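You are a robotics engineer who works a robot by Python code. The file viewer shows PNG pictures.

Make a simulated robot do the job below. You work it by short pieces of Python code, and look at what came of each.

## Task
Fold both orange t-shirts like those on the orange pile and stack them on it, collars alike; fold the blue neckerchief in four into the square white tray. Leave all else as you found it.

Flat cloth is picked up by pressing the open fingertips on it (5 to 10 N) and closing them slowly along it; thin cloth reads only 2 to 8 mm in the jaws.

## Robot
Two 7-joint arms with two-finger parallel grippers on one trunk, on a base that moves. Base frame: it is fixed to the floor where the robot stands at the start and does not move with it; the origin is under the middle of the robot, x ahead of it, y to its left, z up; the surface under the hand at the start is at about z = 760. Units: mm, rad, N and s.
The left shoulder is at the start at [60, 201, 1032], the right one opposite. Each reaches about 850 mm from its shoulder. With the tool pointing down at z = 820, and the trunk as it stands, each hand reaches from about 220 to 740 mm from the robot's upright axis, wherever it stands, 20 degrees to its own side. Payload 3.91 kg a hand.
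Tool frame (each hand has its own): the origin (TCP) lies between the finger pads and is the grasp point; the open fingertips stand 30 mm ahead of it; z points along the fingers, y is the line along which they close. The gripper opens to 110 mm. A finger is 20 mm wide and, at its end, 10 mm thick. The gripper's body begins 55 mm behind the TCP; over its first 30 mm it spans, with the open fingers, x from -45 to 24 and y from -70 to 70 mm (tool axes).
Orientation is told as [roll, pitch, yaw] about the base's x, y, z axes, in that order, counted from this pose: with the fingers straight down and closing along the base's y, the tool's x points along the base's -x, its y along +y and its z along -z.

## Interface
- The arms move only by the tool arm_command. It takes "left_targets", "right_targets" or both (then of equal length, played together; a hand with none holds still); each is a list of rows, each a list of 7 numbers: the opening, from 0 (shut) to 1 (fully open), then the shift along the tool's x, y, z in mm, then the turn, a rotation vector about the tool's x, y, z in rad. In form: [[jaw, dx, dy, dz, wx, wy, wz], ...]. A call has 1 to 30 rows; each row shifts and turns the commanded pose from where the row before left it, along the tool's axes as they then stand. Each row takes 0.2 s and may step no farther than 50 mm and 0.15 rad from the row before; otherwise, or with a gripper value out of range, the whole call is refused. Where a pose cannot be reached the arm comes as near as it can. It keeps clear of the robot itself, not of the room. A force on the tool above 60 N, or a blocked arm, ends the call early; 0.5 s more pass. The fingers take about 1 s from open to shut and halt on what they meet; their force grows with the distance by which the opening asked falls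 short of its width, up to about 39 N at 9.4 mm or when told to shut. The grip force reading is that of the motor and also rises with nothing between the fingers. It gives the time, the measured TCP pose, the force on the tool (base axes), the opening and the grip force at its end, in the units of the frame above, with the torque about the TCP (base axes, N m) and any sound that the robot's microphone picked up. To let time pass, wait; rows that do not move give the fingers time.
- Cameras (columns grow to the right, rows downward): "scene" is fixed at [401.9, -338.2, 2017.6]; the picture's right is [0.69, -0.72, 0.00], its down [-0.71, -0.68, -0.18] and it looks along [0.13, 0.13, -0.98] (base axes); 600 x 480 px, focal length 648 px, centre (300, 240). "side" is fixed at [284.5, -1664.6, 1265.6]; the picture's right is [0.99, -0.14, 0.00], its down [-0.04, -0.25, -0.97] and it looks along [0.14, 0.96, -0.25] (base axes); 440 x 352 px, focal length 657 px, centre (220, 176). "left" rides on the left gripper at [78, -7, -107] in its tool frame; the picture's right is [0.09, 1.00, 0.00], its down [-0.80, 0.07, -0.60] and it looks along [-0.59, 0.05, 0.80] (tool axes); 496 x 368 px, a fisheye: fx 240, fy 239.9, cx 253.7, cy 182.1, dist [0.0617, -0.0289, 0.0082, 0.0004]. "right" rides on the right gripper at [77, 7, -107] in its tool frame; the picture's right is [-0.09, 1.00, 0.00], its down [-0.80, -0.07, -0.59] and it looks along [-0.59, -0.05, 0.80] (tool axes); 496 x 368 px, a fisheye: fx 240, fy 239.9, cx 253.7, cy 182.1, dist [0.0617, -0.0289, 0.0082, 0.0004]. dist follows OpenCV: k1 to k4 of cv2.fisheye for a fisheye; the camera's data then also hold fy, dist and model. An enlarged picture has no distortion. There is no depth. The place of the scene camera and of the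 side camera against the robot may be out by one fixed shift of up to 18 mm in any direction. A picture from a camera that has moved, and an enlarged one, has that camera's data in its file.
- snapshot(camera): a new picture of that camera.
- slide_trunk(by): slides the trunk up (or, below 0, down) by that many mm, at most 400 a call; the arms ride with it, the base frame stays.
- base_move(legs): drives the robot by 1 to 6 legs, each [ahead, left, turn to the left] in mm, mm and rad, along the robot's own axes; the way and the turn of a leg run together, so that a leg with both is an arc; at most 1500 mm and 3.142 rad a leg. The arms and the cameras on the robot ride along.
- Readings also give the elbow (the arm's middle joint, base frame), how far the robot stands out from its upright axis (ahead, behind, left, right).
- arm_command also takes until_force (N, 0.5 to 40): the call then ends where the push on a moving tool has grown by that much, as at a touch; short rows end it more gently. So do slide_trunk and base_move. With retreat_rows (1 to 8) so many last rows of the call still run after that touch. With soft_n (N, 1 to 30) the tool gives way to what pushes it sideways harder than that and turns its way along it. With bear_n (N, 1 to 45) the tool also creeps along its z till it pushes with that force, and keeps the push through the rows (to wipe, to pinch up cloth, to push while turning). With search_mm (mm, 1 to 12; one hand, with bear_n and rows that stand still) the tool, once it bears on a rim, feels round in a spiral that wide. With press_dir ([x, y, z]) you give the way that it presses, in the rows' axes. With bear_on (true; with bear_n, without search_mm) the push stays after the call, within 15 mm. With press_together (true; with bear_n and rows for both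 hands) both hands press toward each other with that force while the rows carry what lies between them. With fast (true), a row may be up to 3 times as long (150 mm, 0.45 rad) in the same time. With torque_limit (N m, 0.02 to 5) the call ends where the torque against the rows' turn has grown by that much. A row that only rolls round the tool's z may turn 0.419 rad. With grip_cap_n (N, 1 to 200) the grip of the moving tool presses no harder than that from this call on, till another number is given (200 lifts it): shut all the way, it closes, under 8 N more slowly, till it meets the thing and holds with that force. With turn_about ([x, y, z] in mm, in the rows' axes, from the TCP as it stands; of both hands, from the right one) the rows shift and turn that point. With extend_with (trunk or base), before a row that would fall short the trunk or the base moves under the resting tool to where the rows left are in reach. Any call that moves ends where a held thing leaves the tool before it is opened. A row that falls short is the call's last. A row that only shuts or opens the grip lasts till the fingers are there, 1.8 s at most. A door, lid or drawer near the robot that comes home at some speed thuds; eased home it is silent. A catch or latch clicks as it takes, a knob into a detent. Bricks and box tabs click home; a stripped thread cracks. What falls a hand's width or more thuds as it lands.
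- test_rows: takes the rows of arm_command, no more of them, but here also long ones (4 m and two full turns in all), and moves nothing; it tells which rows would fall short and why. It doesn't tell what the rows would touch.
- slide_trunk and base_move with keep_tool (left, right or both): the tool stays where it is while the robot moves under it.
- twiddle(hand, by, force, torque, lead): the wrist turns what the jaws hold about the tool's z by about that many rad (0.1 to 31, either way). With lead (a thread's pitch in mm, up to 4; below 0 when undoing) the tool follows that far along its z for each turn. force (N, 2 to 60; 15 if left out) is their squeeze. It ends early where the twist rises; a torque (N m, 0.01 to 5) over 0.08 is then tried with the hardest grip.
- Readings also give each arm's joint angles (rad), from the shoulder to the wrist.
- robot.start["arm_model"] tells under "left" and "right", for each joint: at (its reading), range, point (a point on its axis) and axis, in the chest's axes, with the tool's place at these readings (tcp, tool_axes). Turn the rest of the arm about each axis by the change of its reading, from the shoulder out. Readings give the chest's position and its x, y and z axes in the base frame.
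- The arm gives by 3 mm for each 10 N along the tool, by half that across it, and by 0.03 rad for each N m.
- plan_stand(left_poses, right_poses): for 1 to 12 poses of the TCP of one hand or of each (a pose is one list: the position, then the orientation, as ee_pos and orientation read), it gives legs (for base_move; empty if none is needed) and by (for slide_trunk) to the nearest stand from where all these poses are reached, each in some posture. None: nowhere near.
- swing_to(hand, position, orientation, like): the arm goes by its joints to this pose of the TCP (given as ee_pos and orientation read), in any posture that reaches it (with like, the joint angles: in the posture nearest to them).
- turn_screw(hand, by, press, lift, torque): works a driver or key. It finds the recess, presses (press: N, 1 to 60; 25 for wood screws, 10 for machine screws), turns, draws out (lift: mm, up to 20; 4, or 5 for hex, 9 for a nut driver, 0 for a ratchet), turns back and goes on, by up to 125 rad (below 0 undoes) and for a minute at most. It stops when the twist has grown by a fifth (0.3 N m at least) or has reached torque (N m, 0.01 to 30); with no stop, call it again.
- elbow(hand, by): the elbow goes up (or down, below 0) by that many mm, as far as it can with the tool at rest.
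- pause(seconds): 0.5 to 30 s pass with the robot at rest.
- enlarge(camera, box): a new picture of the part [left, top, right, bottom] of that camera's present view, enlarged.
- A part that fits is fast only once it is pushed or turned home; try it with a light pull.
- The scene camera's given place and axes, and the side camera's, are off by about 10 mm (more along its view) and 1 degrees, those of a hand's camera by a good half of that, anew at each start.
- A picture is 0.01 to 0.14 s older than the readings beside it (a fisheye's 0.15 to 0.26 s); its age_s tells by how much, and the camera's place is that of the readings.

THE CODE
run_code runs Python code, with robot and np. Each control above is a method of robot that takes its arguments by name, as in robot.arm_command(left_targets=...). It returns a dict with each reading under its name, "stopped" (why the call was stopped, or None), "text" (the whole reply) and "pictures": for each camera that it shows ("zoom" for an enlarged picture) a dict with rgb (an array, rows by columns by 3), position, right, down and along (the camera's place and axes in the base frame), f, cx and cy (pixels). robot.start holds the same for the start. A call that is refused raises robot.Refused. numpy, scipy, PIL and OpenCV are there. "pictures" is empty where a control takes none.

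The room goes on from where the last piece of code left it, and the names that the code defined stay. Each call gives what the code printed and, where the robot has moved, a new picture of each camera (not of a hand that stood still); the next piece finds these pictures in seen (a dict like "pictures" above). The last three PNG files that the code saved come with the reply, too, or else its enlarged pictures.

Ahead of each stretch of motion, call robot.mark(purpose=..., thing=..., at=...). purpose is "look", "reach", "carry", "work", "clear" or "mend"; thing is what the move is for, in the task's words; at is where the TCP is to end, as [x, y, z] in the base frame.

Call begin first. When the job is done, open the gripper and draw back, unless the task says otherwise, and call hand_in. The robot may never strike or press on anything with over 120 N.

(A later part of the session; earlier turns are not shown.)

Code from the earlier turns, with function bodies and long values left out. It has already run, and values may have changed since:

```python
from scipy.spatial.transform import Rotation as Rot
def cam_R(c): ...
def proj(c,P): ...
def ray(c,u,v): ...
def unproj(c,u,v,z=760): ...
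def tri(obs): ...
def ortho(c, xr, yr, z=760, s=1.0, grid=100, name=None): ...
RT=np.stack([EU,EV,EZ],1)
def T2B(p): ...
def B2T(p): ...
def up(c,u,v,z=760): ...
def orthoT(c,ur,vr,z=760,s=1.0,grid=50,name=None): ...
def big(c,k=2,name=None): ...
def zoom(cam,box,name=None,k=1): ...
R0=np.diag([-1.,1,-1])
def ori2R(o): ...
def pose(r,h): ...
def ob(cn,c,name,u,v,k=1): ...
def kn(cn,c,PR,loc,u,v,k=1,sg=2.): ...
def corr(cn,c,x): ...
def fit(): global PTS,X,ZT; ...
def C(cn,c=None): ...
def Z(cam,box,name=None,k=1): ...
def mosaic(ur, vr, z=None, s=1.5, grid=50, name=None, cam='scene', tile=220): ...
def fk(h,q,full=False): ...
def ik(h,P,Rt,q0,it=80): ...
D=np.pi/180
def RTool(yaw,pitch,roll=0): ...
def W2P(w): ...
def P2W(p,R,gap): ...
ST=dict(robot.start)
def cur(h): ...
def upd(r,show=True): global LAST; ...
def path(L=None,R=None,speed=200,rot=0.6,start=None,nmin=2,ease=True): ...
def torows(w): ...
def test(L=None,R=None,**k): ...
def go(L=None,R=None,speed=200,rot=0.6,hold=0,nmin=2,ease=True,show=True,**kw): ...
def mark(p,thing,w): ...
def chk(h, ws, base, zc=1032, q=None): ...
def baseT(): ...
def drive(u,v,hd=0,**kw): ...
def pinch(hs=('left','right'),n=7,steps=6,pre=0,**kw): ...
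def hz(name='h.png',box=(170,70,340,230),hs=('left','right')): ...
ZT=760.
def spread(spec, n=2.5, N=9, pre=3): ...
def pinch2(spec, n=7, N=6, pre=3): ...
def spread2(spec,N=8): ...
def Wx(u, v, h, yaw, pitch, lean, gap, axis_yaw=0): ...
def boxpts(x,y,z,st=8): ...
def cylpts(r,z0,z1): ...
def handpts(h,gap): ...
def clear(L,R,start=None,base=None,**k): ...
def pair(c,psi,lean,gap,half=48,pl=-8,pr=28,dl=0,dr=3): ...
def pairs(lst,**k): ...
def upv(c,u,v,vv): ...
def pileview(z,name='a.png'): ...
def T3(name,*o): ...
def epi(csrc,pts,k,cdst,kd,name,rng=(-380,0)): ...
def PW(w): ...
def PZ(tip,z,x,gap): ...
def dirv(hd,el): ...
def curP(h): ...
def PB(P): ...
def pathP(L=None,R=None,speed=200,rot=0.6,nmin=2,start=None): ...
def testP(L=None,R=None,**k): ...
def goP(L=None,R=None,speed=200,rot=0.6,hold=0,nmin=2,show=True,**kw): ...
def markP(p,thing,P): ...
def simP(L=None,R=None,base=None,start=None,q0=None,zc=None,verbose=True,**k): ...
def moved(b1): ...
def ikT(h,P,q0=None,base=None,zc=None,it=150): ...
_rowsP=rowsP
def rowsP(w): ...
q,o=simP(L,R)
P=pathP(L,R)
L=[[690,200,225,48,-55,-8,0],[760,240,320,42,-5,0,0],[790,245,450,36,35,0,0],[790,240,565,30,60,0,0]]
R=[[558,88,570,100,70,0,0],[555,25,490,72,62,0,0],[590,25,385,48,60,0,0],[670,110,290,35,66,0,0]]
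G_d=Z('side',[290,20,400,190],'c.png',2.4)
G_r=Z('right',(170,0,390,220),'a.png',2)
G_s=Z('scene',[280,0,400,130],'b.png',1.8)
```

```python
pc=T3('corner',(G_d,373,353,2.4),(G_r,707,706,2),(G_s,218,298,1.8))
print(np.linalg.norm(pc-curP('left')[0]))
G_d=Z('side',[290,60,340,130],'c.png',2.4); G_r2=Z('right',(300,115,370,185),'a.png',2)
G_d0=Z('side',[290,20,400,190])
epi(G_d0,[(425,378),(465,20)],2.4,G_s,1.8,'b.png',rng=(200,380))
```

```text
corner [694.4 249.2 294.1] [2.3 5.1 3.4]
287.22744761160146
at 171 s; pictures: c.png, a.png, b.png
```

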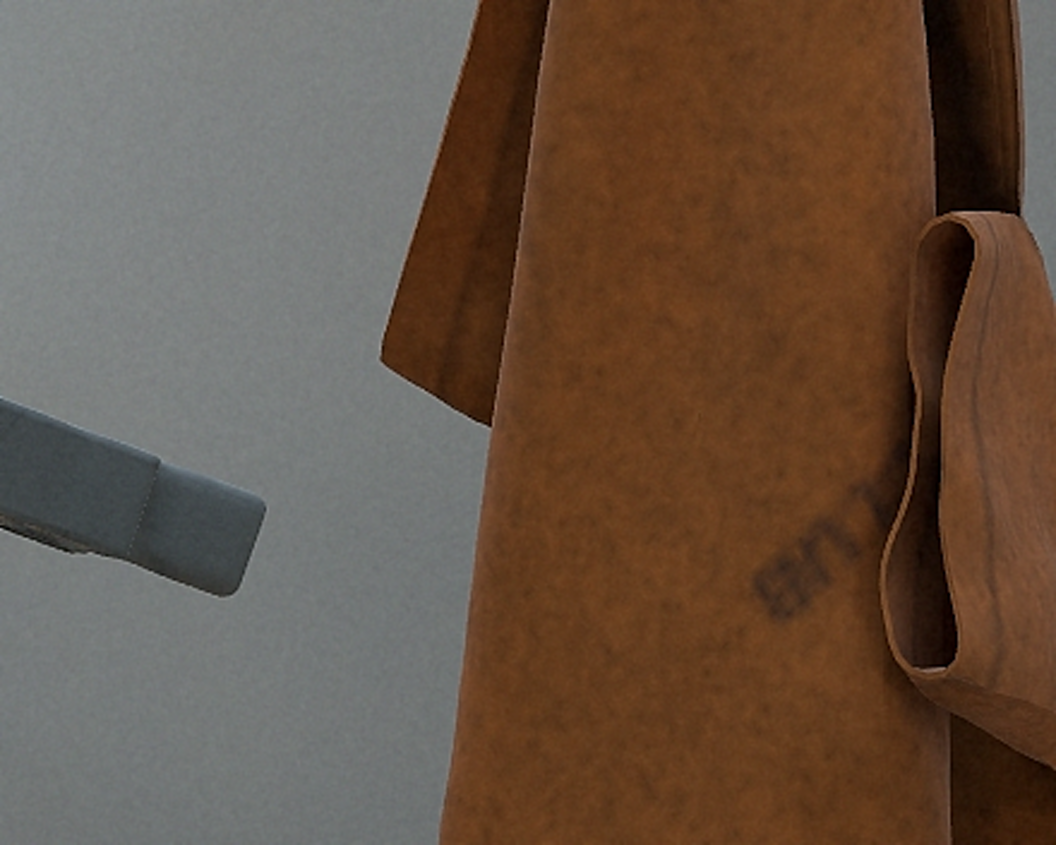

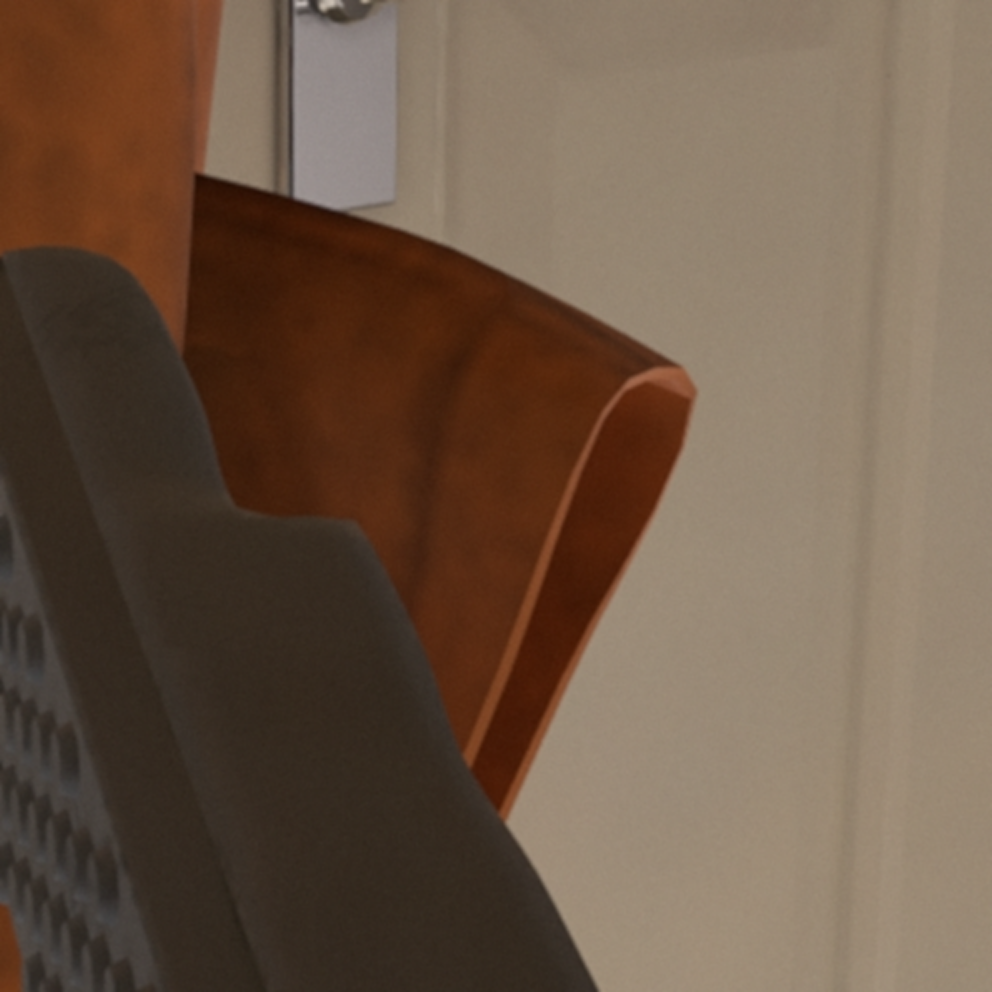

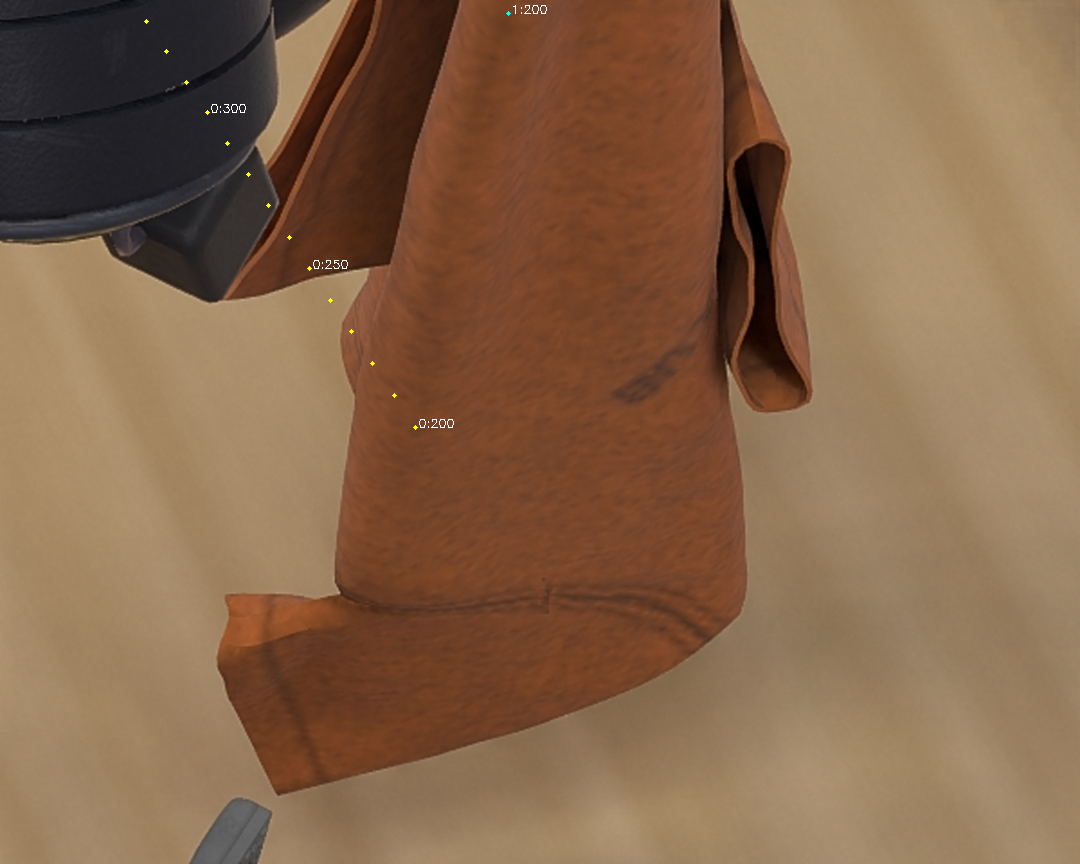

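```python
pc=T3('corner',(G_d,382,360,2.4),(G_r2,672,370,2))
z=dirv(6,-22); up_=np.array([0.37,0,0.93])
tp=pc+18*dirv(-8,-27)+9*np.array([0.35,0,0.93]); print(tp)
R=[[650,165,295,22,69,0,50],PZ(tp-55*z,z,(0,0,-1),46)]
simP(R=R+[PZ(tp,z,(0,0,-1),46)])
if testP(R=R+[PZ(tp,z,(0,0,-1),46)]):
    markP('reach','crumpled orange t-shirt: second hem corner',PZ(tp,z,(0,0,-1),46))
    goP(R=R,speed=170)
    G_r2=Z('right',(190,70,330,210),'a.png',2); G_d=Z('side',[280,60,340,130],'c.png',2.4)
```

```text
corner [696.2 257.6 293.9] [0.5 0.5]
[715.22241816 255.40303646 294.12340754]
hands 163 arms 37 errL 0 errR 0 low 225 maxu 798 qL [-0.99  0.57 -0.28  0.96 -1.08  1.44  1.15] qR [-1.81  1.16 -1.31  2.01  2.83  0.04 -1.94]
7 rows: right hand would fall short: row 3, 4, 5, 6, 7 (row 3: the arm would meet the robot's body; short by 12.0 mm and 0.035 rad; another posture of the arm reaches the last pose; with extend_with the robot looks for a place from which the rows are in reach)
at 171 s; pictures: scene, side
```

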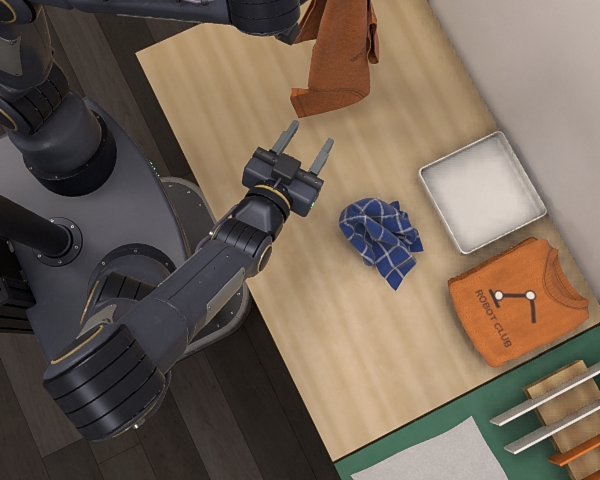

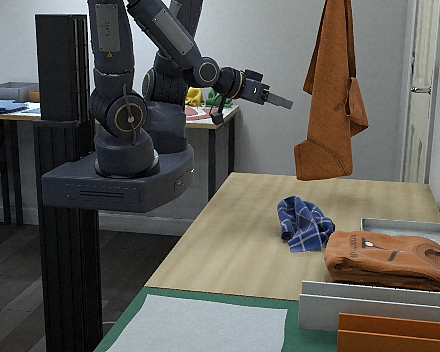

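```python
def jointpath(h,q0,q1,n=12):
    b=baseT(); Rb=RT@Rot.from_euler('z',b[2]*D).as_matrix(); o=T2B([b[0],b[1],ST['chest position'][2]])
    for s in np.linspace(0,1,n):
        p,R_=fk(h,np.array(q0)*(1-s)+np.array(q1)*s); print(round(s,2),(B2T(Rb@(p+30*R_[:,2])+o)-[0,0,ZT]).round(),(RT.T@Rb@R_)[:,2].round(2))
sh=np.array([55,-60,0])
Ls=[[790+sh[0],240+sh[1],565,32,68,0,0]]
z=dirv(12,-24); tp2=tp+sh
R=[PZ(tp2-55*z,z,(0,0,-1),46)]
testP(Ls*2,R+[PZ(tp2,z,(0,0,-1),46)]); simP(Ls*2,R+[PZ(tp2,z,(0,0,-1),46)])
q0=np.array(ST['right_joint angles']); qn=q0.copy(); qn[4]-=np.pi; qn[5]*=-1; qn[6]+=np.pi
q1,e,J=ikT('right',R[0],qn); print(q1.round(2),e,J[3].round()); jointpath('right',q0,q1,7)
```

```text
7 rows: right hand would fall short: row 5, 6, 7 (row 5: the arm would meet the robot's body; short by 34.0 mm and 0.052 rad; another posture of the arm reaches the last pose; with extend_with the robot looks for a place from which the rows are in reach)
hands 136 arms 26 errL 0 errR 0 low 225 maxu 853 qL [-0.95  0.87 -0.31  0.62 -1.13  1.44  1.14] qR [-1.52  0.9  -1.22  2.03  2.83  0.25 -2.32]
[-1.41  0.45 -0.82  2.15  1.03 -0.41 -0.79] 0.06314796515496361 [309.   7. 609.]
0.0 [665. 104. 281.] [ 0.77  0.54 -0.34]
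0.17 [651. 134. 252.] [ 0.65  0.58 -0.49]
0.33 [645. 146. 230.] [ 0.59  0.52 -0.62]
0.5 [653. 146. 220.] [ 0.59  0.41 -0.7 ]
0.67 [673. 146. 230.] [ 0.66  0.29 -0.69]
0.83 [700. 157. 263.] [ 0.78  0.2  -0.59]
1.0 [721. 185. 316.] [ 0.89  0.19 -0.41]
at 171 s; pictures: scene, side
```

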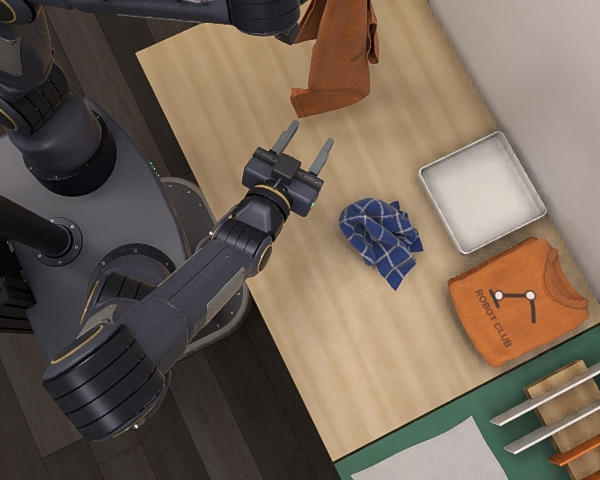

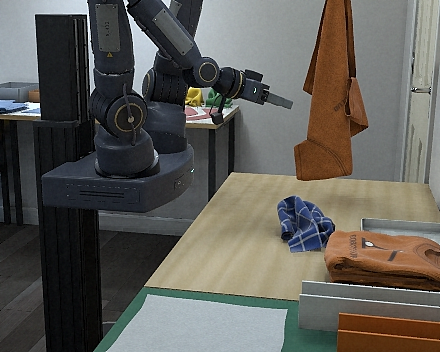

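```python
z=dirv(14,-24); Pg=PZ(tp,z,(0,0,-1),50); Pp=PZ(tp-62*z,z,(0,0,-1),50)
for seed in ([-1.0,0.5,-0.3,2.1,1.3,-0.8,-0.9],[-0.6,0.7,0.2,2.1,1.2,-1.0,-1.2],[-1.3,0.6,-0.6,2.0,1.2,-0.6,-0.8]):
    q1,e,J=ikT('right',Pp,seed); q2,e2,J2=ikT('right',Pg,q1); print(q1.round(2),round(e,1),J[3].round(),J[5].round(),q2.round(2),round(e2,1))
    simP(R=[Pg],start={'right':Pp},q0={'right':q1,'left':np.array(ST['left_joint angles'])})
q1,e,J=ikT('right',Pp,[-1.0,0.5,-0.3,2.1,1.3,-0.8,-0.9]); jointpath('right',q0,q1,9)
```

```text
[-1.15  0.37 -0.2   2.17  1.32 -0.75 -1.03] 0.0 [336. -27. 607.] [452. 190. 415.] [-1.05  0.53 -0.24  2.05  1.15 -0.66 -0.9 ] 0.2
hands 149 arms 95 errL 0 errR 0 low 251 maxu 798 qL [-0.99  0.57 -0.28  0.96 -1.08  1.44  1.15] qR [-1.04  0.53 -0.23  2.05  1.15 -0.66 -0.91]
[-0.67  0.38  0.36  2.17  1.29 -0.93 -1.1 ] 0.0 [385. -57. 594.] [452. 190. 415.] [-0.61  0.53  0.3   2.05  1.13 -0.88 -1.05] 0.2
hands 149 arms 95 errL 0 errR 0 low 251 maxu 798 qL [-0.99  0.57 -0.28  0.96 -1.08  1.44  1.15] qR [-0.6   0.53  0.3   2.05  1.13 -0.88 -1.05]
[-1.47  0.42 -0.58  2.17  1.35 -0.61 -0.98] 0.0 [299.  -0. 610.] [452. 190. 415.] [-1.33  0.59 -0.59  2.05  1.13 -0.5  -0.77] 0.4
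hands 149 arms 95 errL 0 errR 0 low 251 maxu 798 qL [-0.99  0.57 -0.28  0.96 -1.08  1.44  1.15] qR [-1.31  0.59 -0.57  2.05  1.13 -0.51 -0.78]
0.0 [665. 104. 281.] [ 0.77  0.54 -0.34]
0.12 [647. 137. 258.] [ 0.67  0.58 -0.47]
0.25 [633. 157. 239.] [ 0.59  0.56 -0.59]
0.38 [626. 168. 226.] [ 0.55  0.49 -0.67]
0.5 [626. 175. 222.] [ 0.56  0.41 -0.72]
0.62 [634. 182. 229.] [ 0.61  0.32 -0.72]
0.75 [645. 194. 248.] [ 0.7   0.25 -0.67]
0.88 [656. 214. 279.] [ 0.8   0.22 -0.56]
1.0 [660. 242. 319.] [ 0.89  0.22 -0.41]
at 171 s; pictures: none, as the robot has not moved
```

```python
def swing(h,P,like):
    p,R_=PB(P); o=Rot.from_matrix(R_@R0).as_euler('xyz')
    return upd(robot.swing_to(hand=h,position=[float(a) for a in p],orientation=[float(a) for a in o],like=[float(a) for a in like]))
q1,e,J=ikT('right',Pp,[-0.9,0.4,0.05,2.17,1.3,-0.85,-1.05]); print(q1.round(2),e)
markP('reach','crumpled orange t-shirt: second hem corner',Pg)
swing('right',Pp,q1)
G_r2=Z('right',(190,70,330,210),'a.png',2); G_d=Z('side',[280,60,340,130],'c.png',2.4)
```

```text
[-0.92  0.36  0.07  2.17  1.31 -0.83 -1.06] 0.002224763729255508
t 173.7 stopped None base [273.4, 92.3, -0.333] chest z 1031.8
  left [788.3 240.6 565.5  30.5  60.   -0.5] gap 3.1 F [ 0.2  0.2 -0.6] grip 9.0 q [-1.    0.57 -0.28  0.95 -1.08  1.45  1.15]
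  right [660.5 242.3 319.4  13.6  65.9   0.3] gap 50.0 F [ 0.1 -0.1  0.1] grip 0.0 q [-0.92  0.35  0.08  2.17  1.31 -0.83 -1.07]
at 174 s; pictures: scene, right, side, a.png, c.png
```

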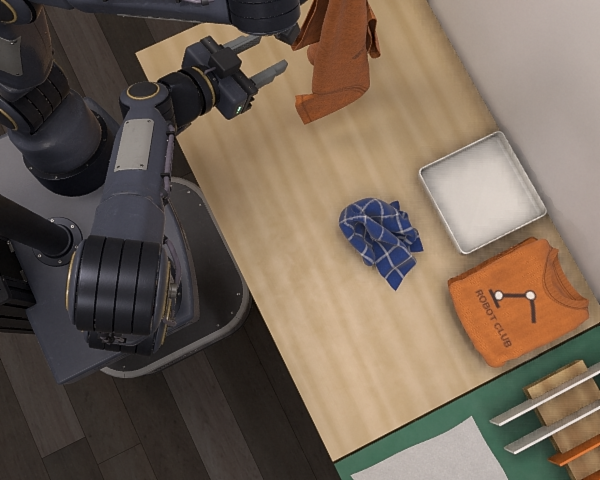

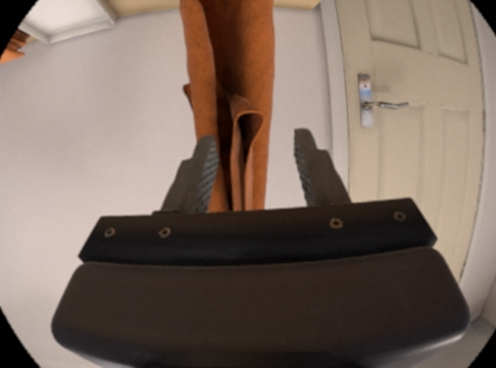

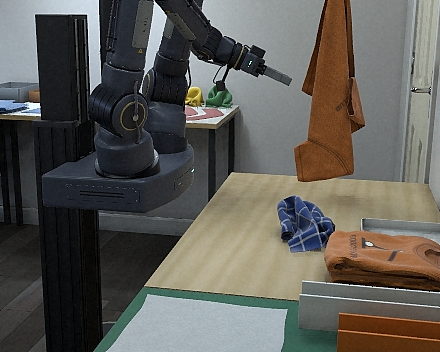

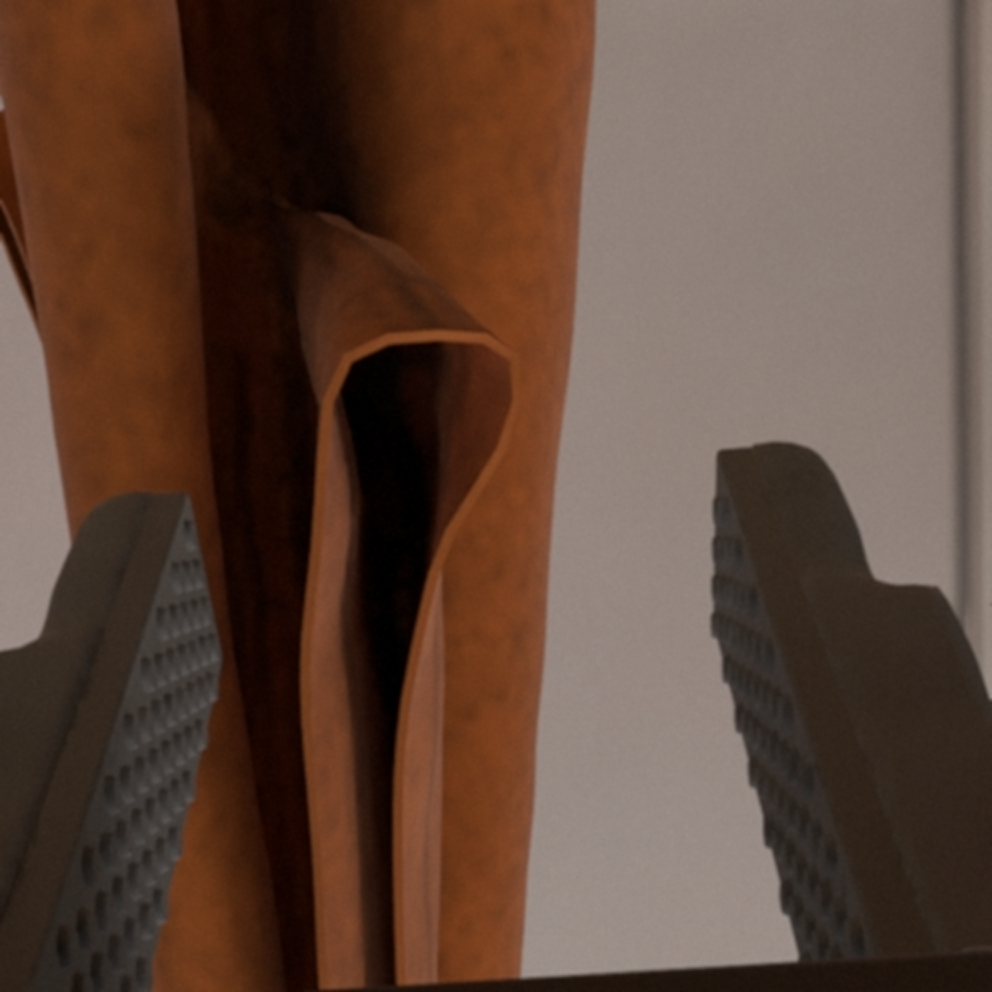

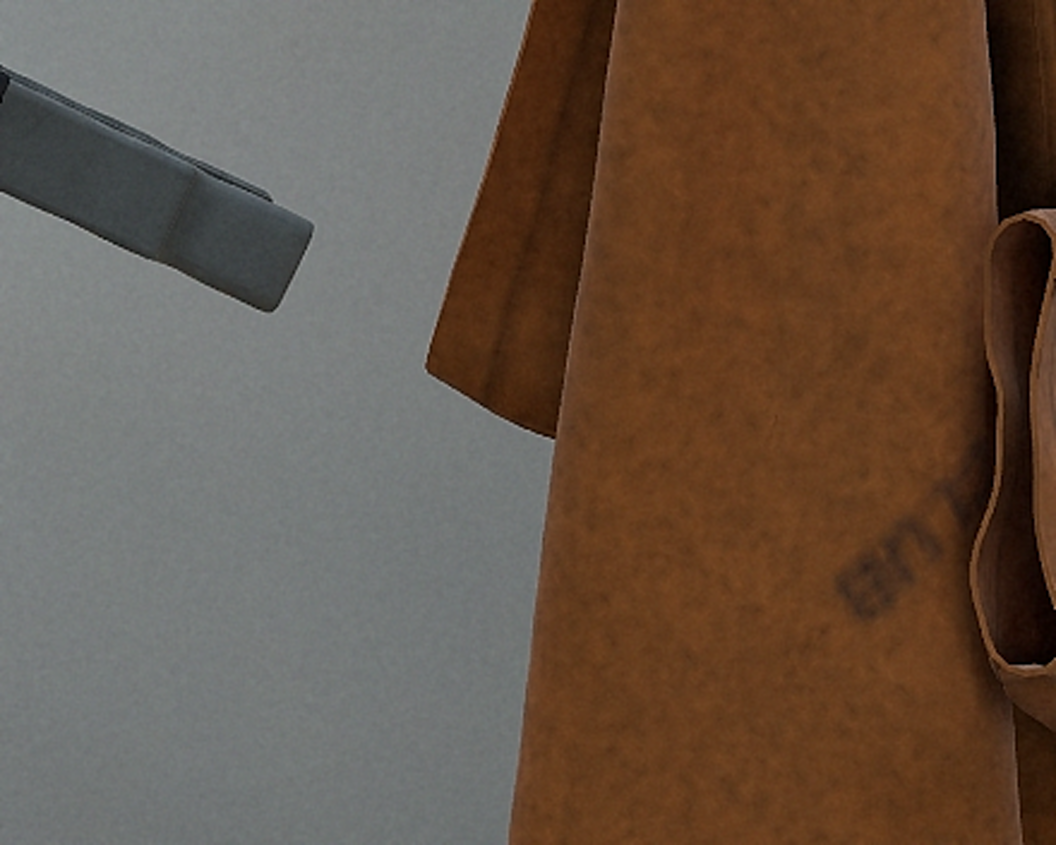

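```python
pc=T3('corner',(G_d,428,370,2.4),(G_r2,430,338,2))
tp=pc+19*dirv(0,-27)+9*np.array([0.35,0,0.93]); z=dirv(10,-24)
goP(R=[PZ(tp,z,(0,0,-1),46)],speed=90)
zoom('right',(180,70,340,230),'a.png',2); zoom('side',[280,60,340,130],'c.png',2.4);
```

```text
corner [693.8 247.7 294.1] [0.8 0.8]
t 175.3 stopped None base [273.4, 92.3, -0.333] chest z 1031.8
  left [788.3 240.7 565.5  30.5  60.   -0.5] gap 3.1 F [ 0.3  0.2 -0.6] grip 8.3 q [-1.    0.57 -0.28  0.95 -1.08  1.45  1.15]
  right [713.9 247.6 294.3  10.6  65.8  -0.3] gap 46.9 F [ 0.  -0.3  0.3] grip 0.0 q [-0.85  0.51  0.03  2.06  1.21 -0.82 -1.  ]
   ["right joints allow a turn about the tool's z of: [4.189, -2.094]"]
at 176 s; pictures: scene, right, side, a.png, c.png
```

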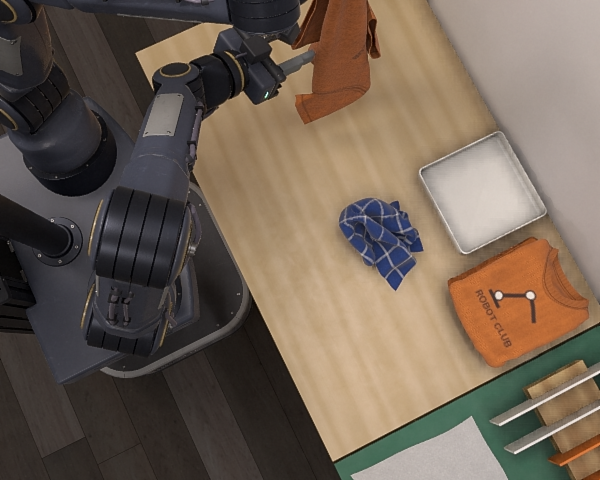

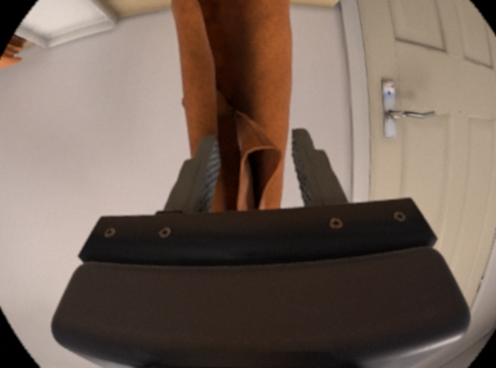

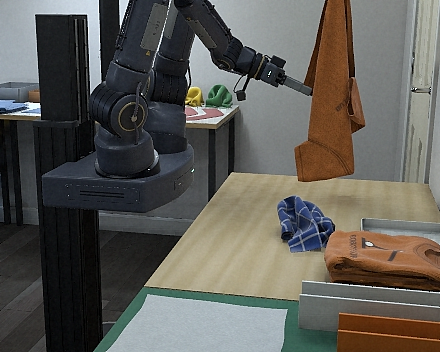

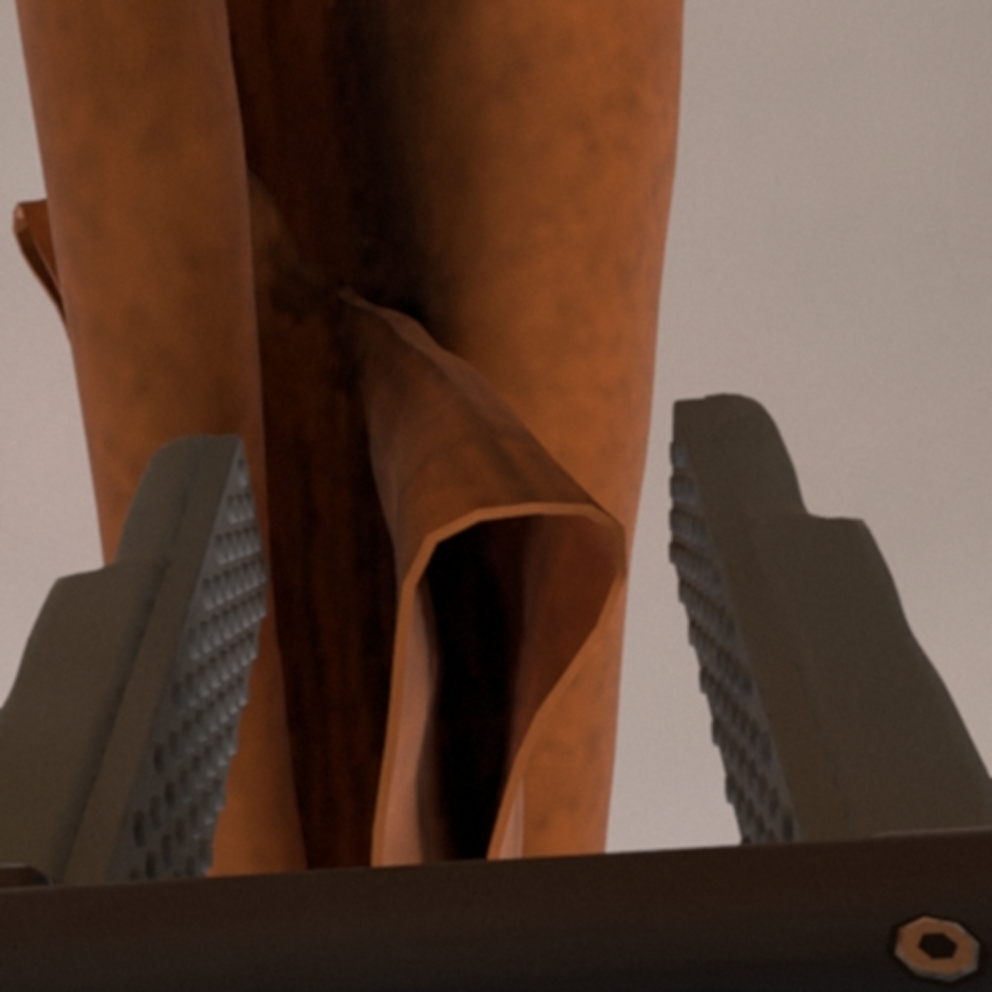

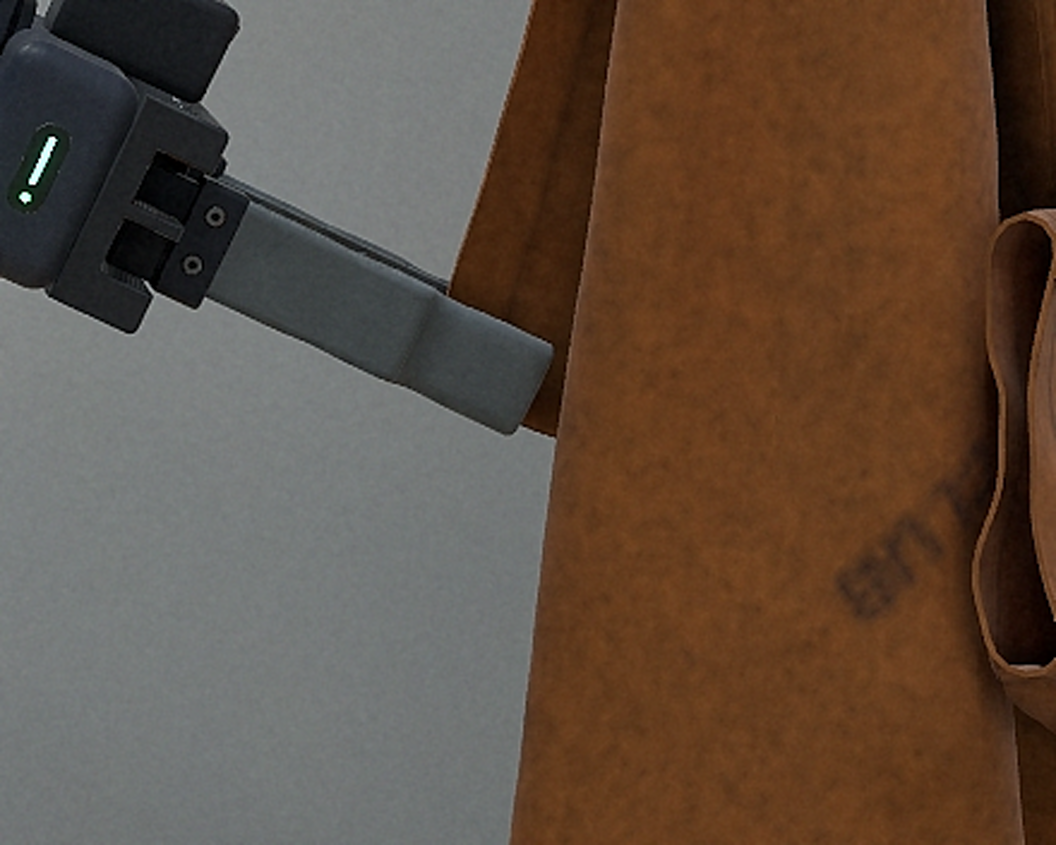

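```python
markP('work','crumpled orange t-shirt: grip second hem corner',PZ(tp,z,(0,0,-1),0))
goP(R=[PZ(tp+[0,2,0],z,(0,0,-1),0)],speed=30,nmin=5,hold=4)
L=[[825,265,520,18,54,0,0],[852,300,455,0,46,0,0]]; R=[[630,272,350,6,52,0,0],[587,300,455,0,40,0,0]]
simP(L,R); P=pathP(L,R); print([int(np.linalg.norm(a[0]-b[0])) for a,b in zip(P['left'],P['right'])])
testP(L,R)
```

```text
t 178.1 stopped None base [273.4, 92.3, -0.333] chest z 1031.8
  left [788.4 240.7 565.5  30.5  60.   -0.5] gap 3.1 F [ 0.3  0.1 -0.7] grip 8.5 q [-1.    0.57 -0.28  0.95 -1.08  1.45  1.15]
  right [714.3 249.4 293.8  10.   66.2  -0.1] gap 2.7 F [0.3 0.  0. ] grip 28.5 q [-0.86  0.52  0.03  2.05  1.21 -0.84 -0.98]
   ["right joints allow a turn about the tool's z of: [4.887, -2.094]"]
hands 74 arms -10 errL 0 errR 0 low 250 maxu 859 qL [-0.52  0.4  -0.09  1.22 -0.65  0.95  0.52] qR [-1.08  0.47  0.24  1.35  2.27 -1.49 -1.83]
[281, 276, 267, 260, 255, 255, 260, 264]
7 rows: every row is in reach
at 178 s; pictures: scene, right, side
```

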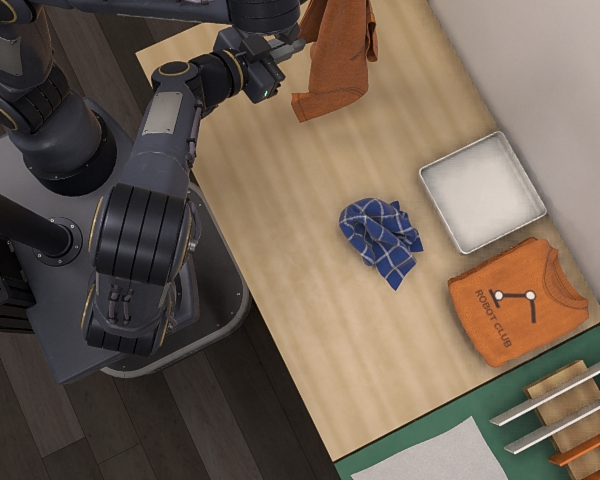

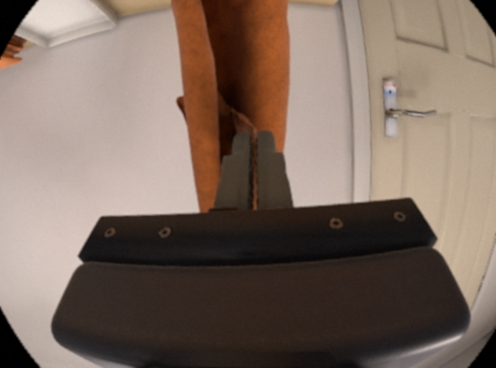

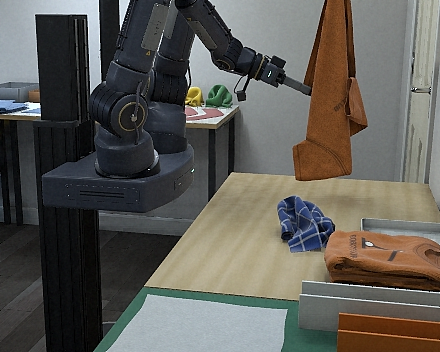

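```python
L=[[828,265,520,18,54,0,0],[855,300,450,0,44,0,0]]; R=[[635,272,350,6,54,0,0],[588,300,450,0,42,0,0]]
LL=[Wx(855,480,425,0,40,-15,0),Wx(855,535,300,0,35,-25,0),Wx(855,440,170,0,32,-30,0),Wx(855,250,70,0,30,-35,0),Wx(855,75,16,0,30,-38,0)]
RR=[Wx(588,480,425,0,30,-20,0),Wx(588,535,300,0,18,-30,0),Wx(588,440,170,0,10,-35,0),Wx(588,250,70,0,5,-38,0),Wx(588,75,14,0,5,-38,0)]
testP(L+LL,R+RR)
if testP(L,R):
    markP('work','crumpled orange t-shirt: spread by the hem corners',L[-1])
    goP(L,R,speed=170,hold=3)
    zoom('side',[220,0,420,200],'c.png',2.4)
```

```text
29 rows: right hand would fall short: row 10, 11 (row 10: the arm would meet the other arm; short by 25.0 mm and 0.052 rad; another posture of the arm reaches the last pose; with extend_with the robot looks for a place from which the rows are in reach)
7 rows: every row is in reach
t 181.5 stopped None base [273.4, 92.3, -0.333] chest z 1031.3
  left [855.9 299.8 449.4   0.   44.1  -0.1] gap 3.1 F [ 0.1  0.1 -0.6] grip 8.3 q [-0.44  0.42  0.03  1.18 -0.69  1.    0.53]
  right [587.  300.1 449.5  -0.2  42.3  -0. ] gap 2.7 F [ 0.3  0.2 -0.6] grip 28.6 q [-1.06  0.45  0.28  1.41  2.22 -1.48 -1.78]
   ["left joints allow a turn about the tool's z of: [3.665, -0.175]", "right joints allow a turn about the tool's z of: [0.0, -1.222]"]
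at 183 s; pictures: scene, right, left, side, c.png
```

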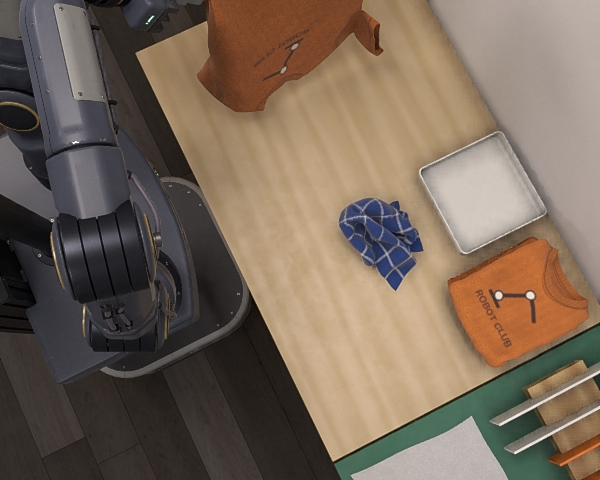

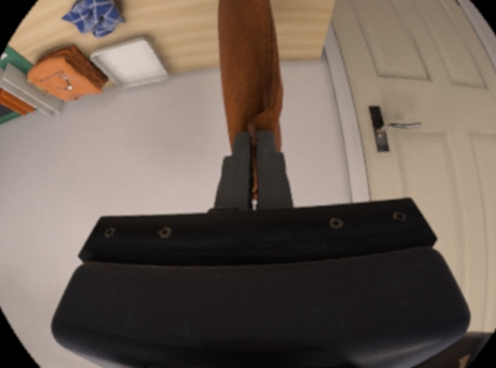

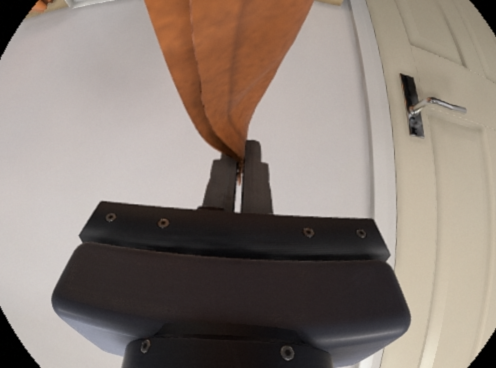

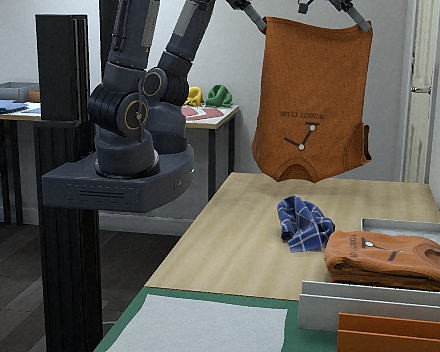

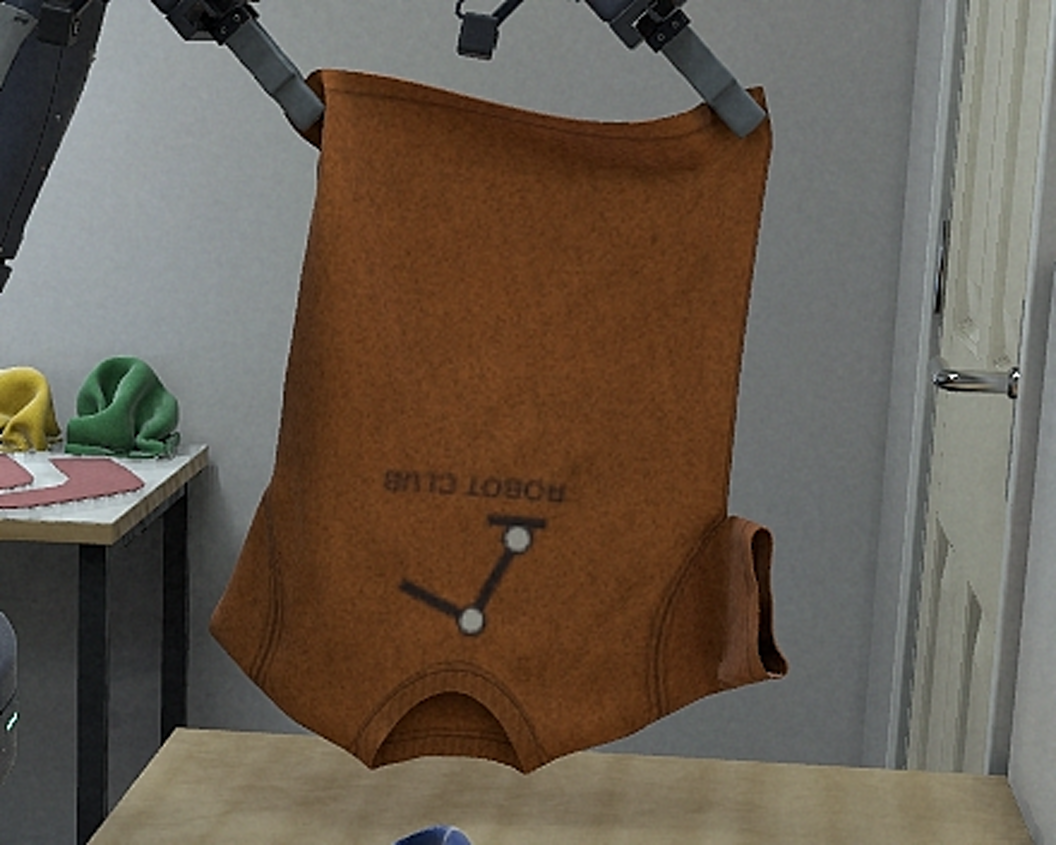

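```python
def lay(v0,lr,pr,ll=-10,un=590,uf=862):
    LL=[Wx(uf,400,445,0,42,ll*.6,0),Wx(uf,v0,425,0,38,ll,0),Wx(uf,v0-5,375,0,36,ll-5,0),Wx(uf,430,265,0,34,-22,0),Wx(uf,260,130,0,32,-30,0),Wx(uf,130,45,0,30,-36,0),Wx(uf,72,18,0,30,-38,0)]
    RR=[Wx(un,400,445,0,(42+pr)/2,lr*.7,0),Wx(un,v0,425,0,pr,lr,0),Wx(un,v0-5,375,0,pr-4,lr,0),Wx(un,430,265,0,pr-8,lr+3,0),Wx(un,260,130,0,8,-42,0),Wx(un,130,45,0,4,-40,0),Wx(un,72,16,0,2,-38,0)]
    return LL,RR
for a in [(515,-50,25),(515,-45,15),(500,-55,30),(530,-55,20)]:
    print(a,end=' '); testP(*lay(*a))
```

```text
(515, -50, 25) 26 rows: right hand would fall short: row 2 (row 2: the arm would meet the other arm; short by 6.0 mm and 0.087 rad; another posture of the arm reaches the last pose; with extend_with the robot looks for a place from which the rows are in reach)
(515, -45, 15) 25 rows: every row is in reach
(500, -55, 30) 26 rows: every row is in reach
(530, -55, 20) 27 rows: every row is in reach
at 185 s; pictures: scene, side
```

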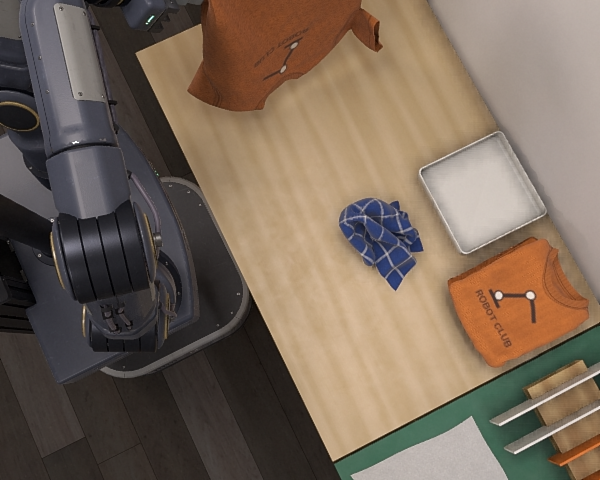

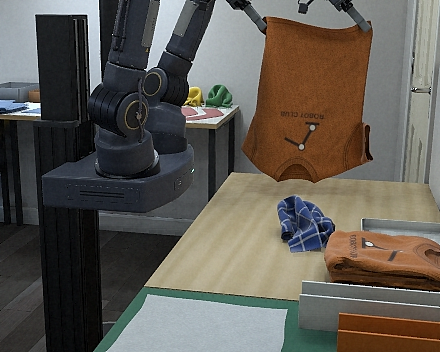

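```python
LL,RR=lay(525,-52,18,un=589,uf=864)
if testP(LL,RR):
    markP('work','crumpled orange t-shirt: lay it flat',LL[-1])
    goP(LL,RR,speed=200)
    mosaic((450,1050),(-30,540),z=764,name='a.png',s=1.6); zoom('side',[230,150,430,260],'c.png',2.2)
```

```text
26 rows: right hand would fall short: row 2 (row 2: the arm would meet the other arm; short by 4.0 mm and 0.07 rad; another posture of the arm reaches the last pose; with extend_with the robot looks for a place from which the rows are in reach)
at 185 s; pictures: scene, side
```

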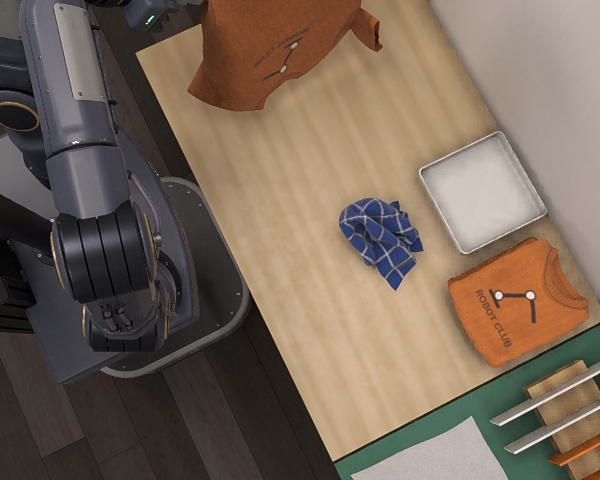

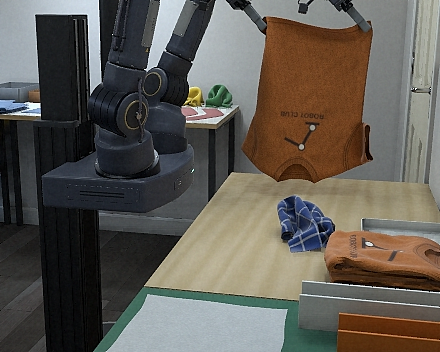

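```python
import inspect
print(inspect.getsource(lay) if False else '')
print(cur('left'),cur('right'),baseT())
for a in [(515,-45,15),(500,-55,30),(530,-55,20)]:
    LL,RR=lay(*a)
    print(a,testP(LL,RR))
Z('side',[60,40,400,312],'a.png',2)
Z('scene',[0,0,600,480],'b.png',1)
```

```text

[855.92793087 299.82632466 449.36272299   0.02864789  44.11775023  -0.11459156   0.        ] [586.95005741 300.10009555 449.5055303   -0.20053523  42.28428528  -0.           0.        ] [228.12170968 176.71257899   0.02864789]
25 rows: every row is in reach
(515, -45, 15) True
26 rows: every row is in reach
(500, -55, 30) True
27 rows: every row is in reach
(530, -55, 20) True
at 185 s; pictures: scene, side, a.png, b.png
```

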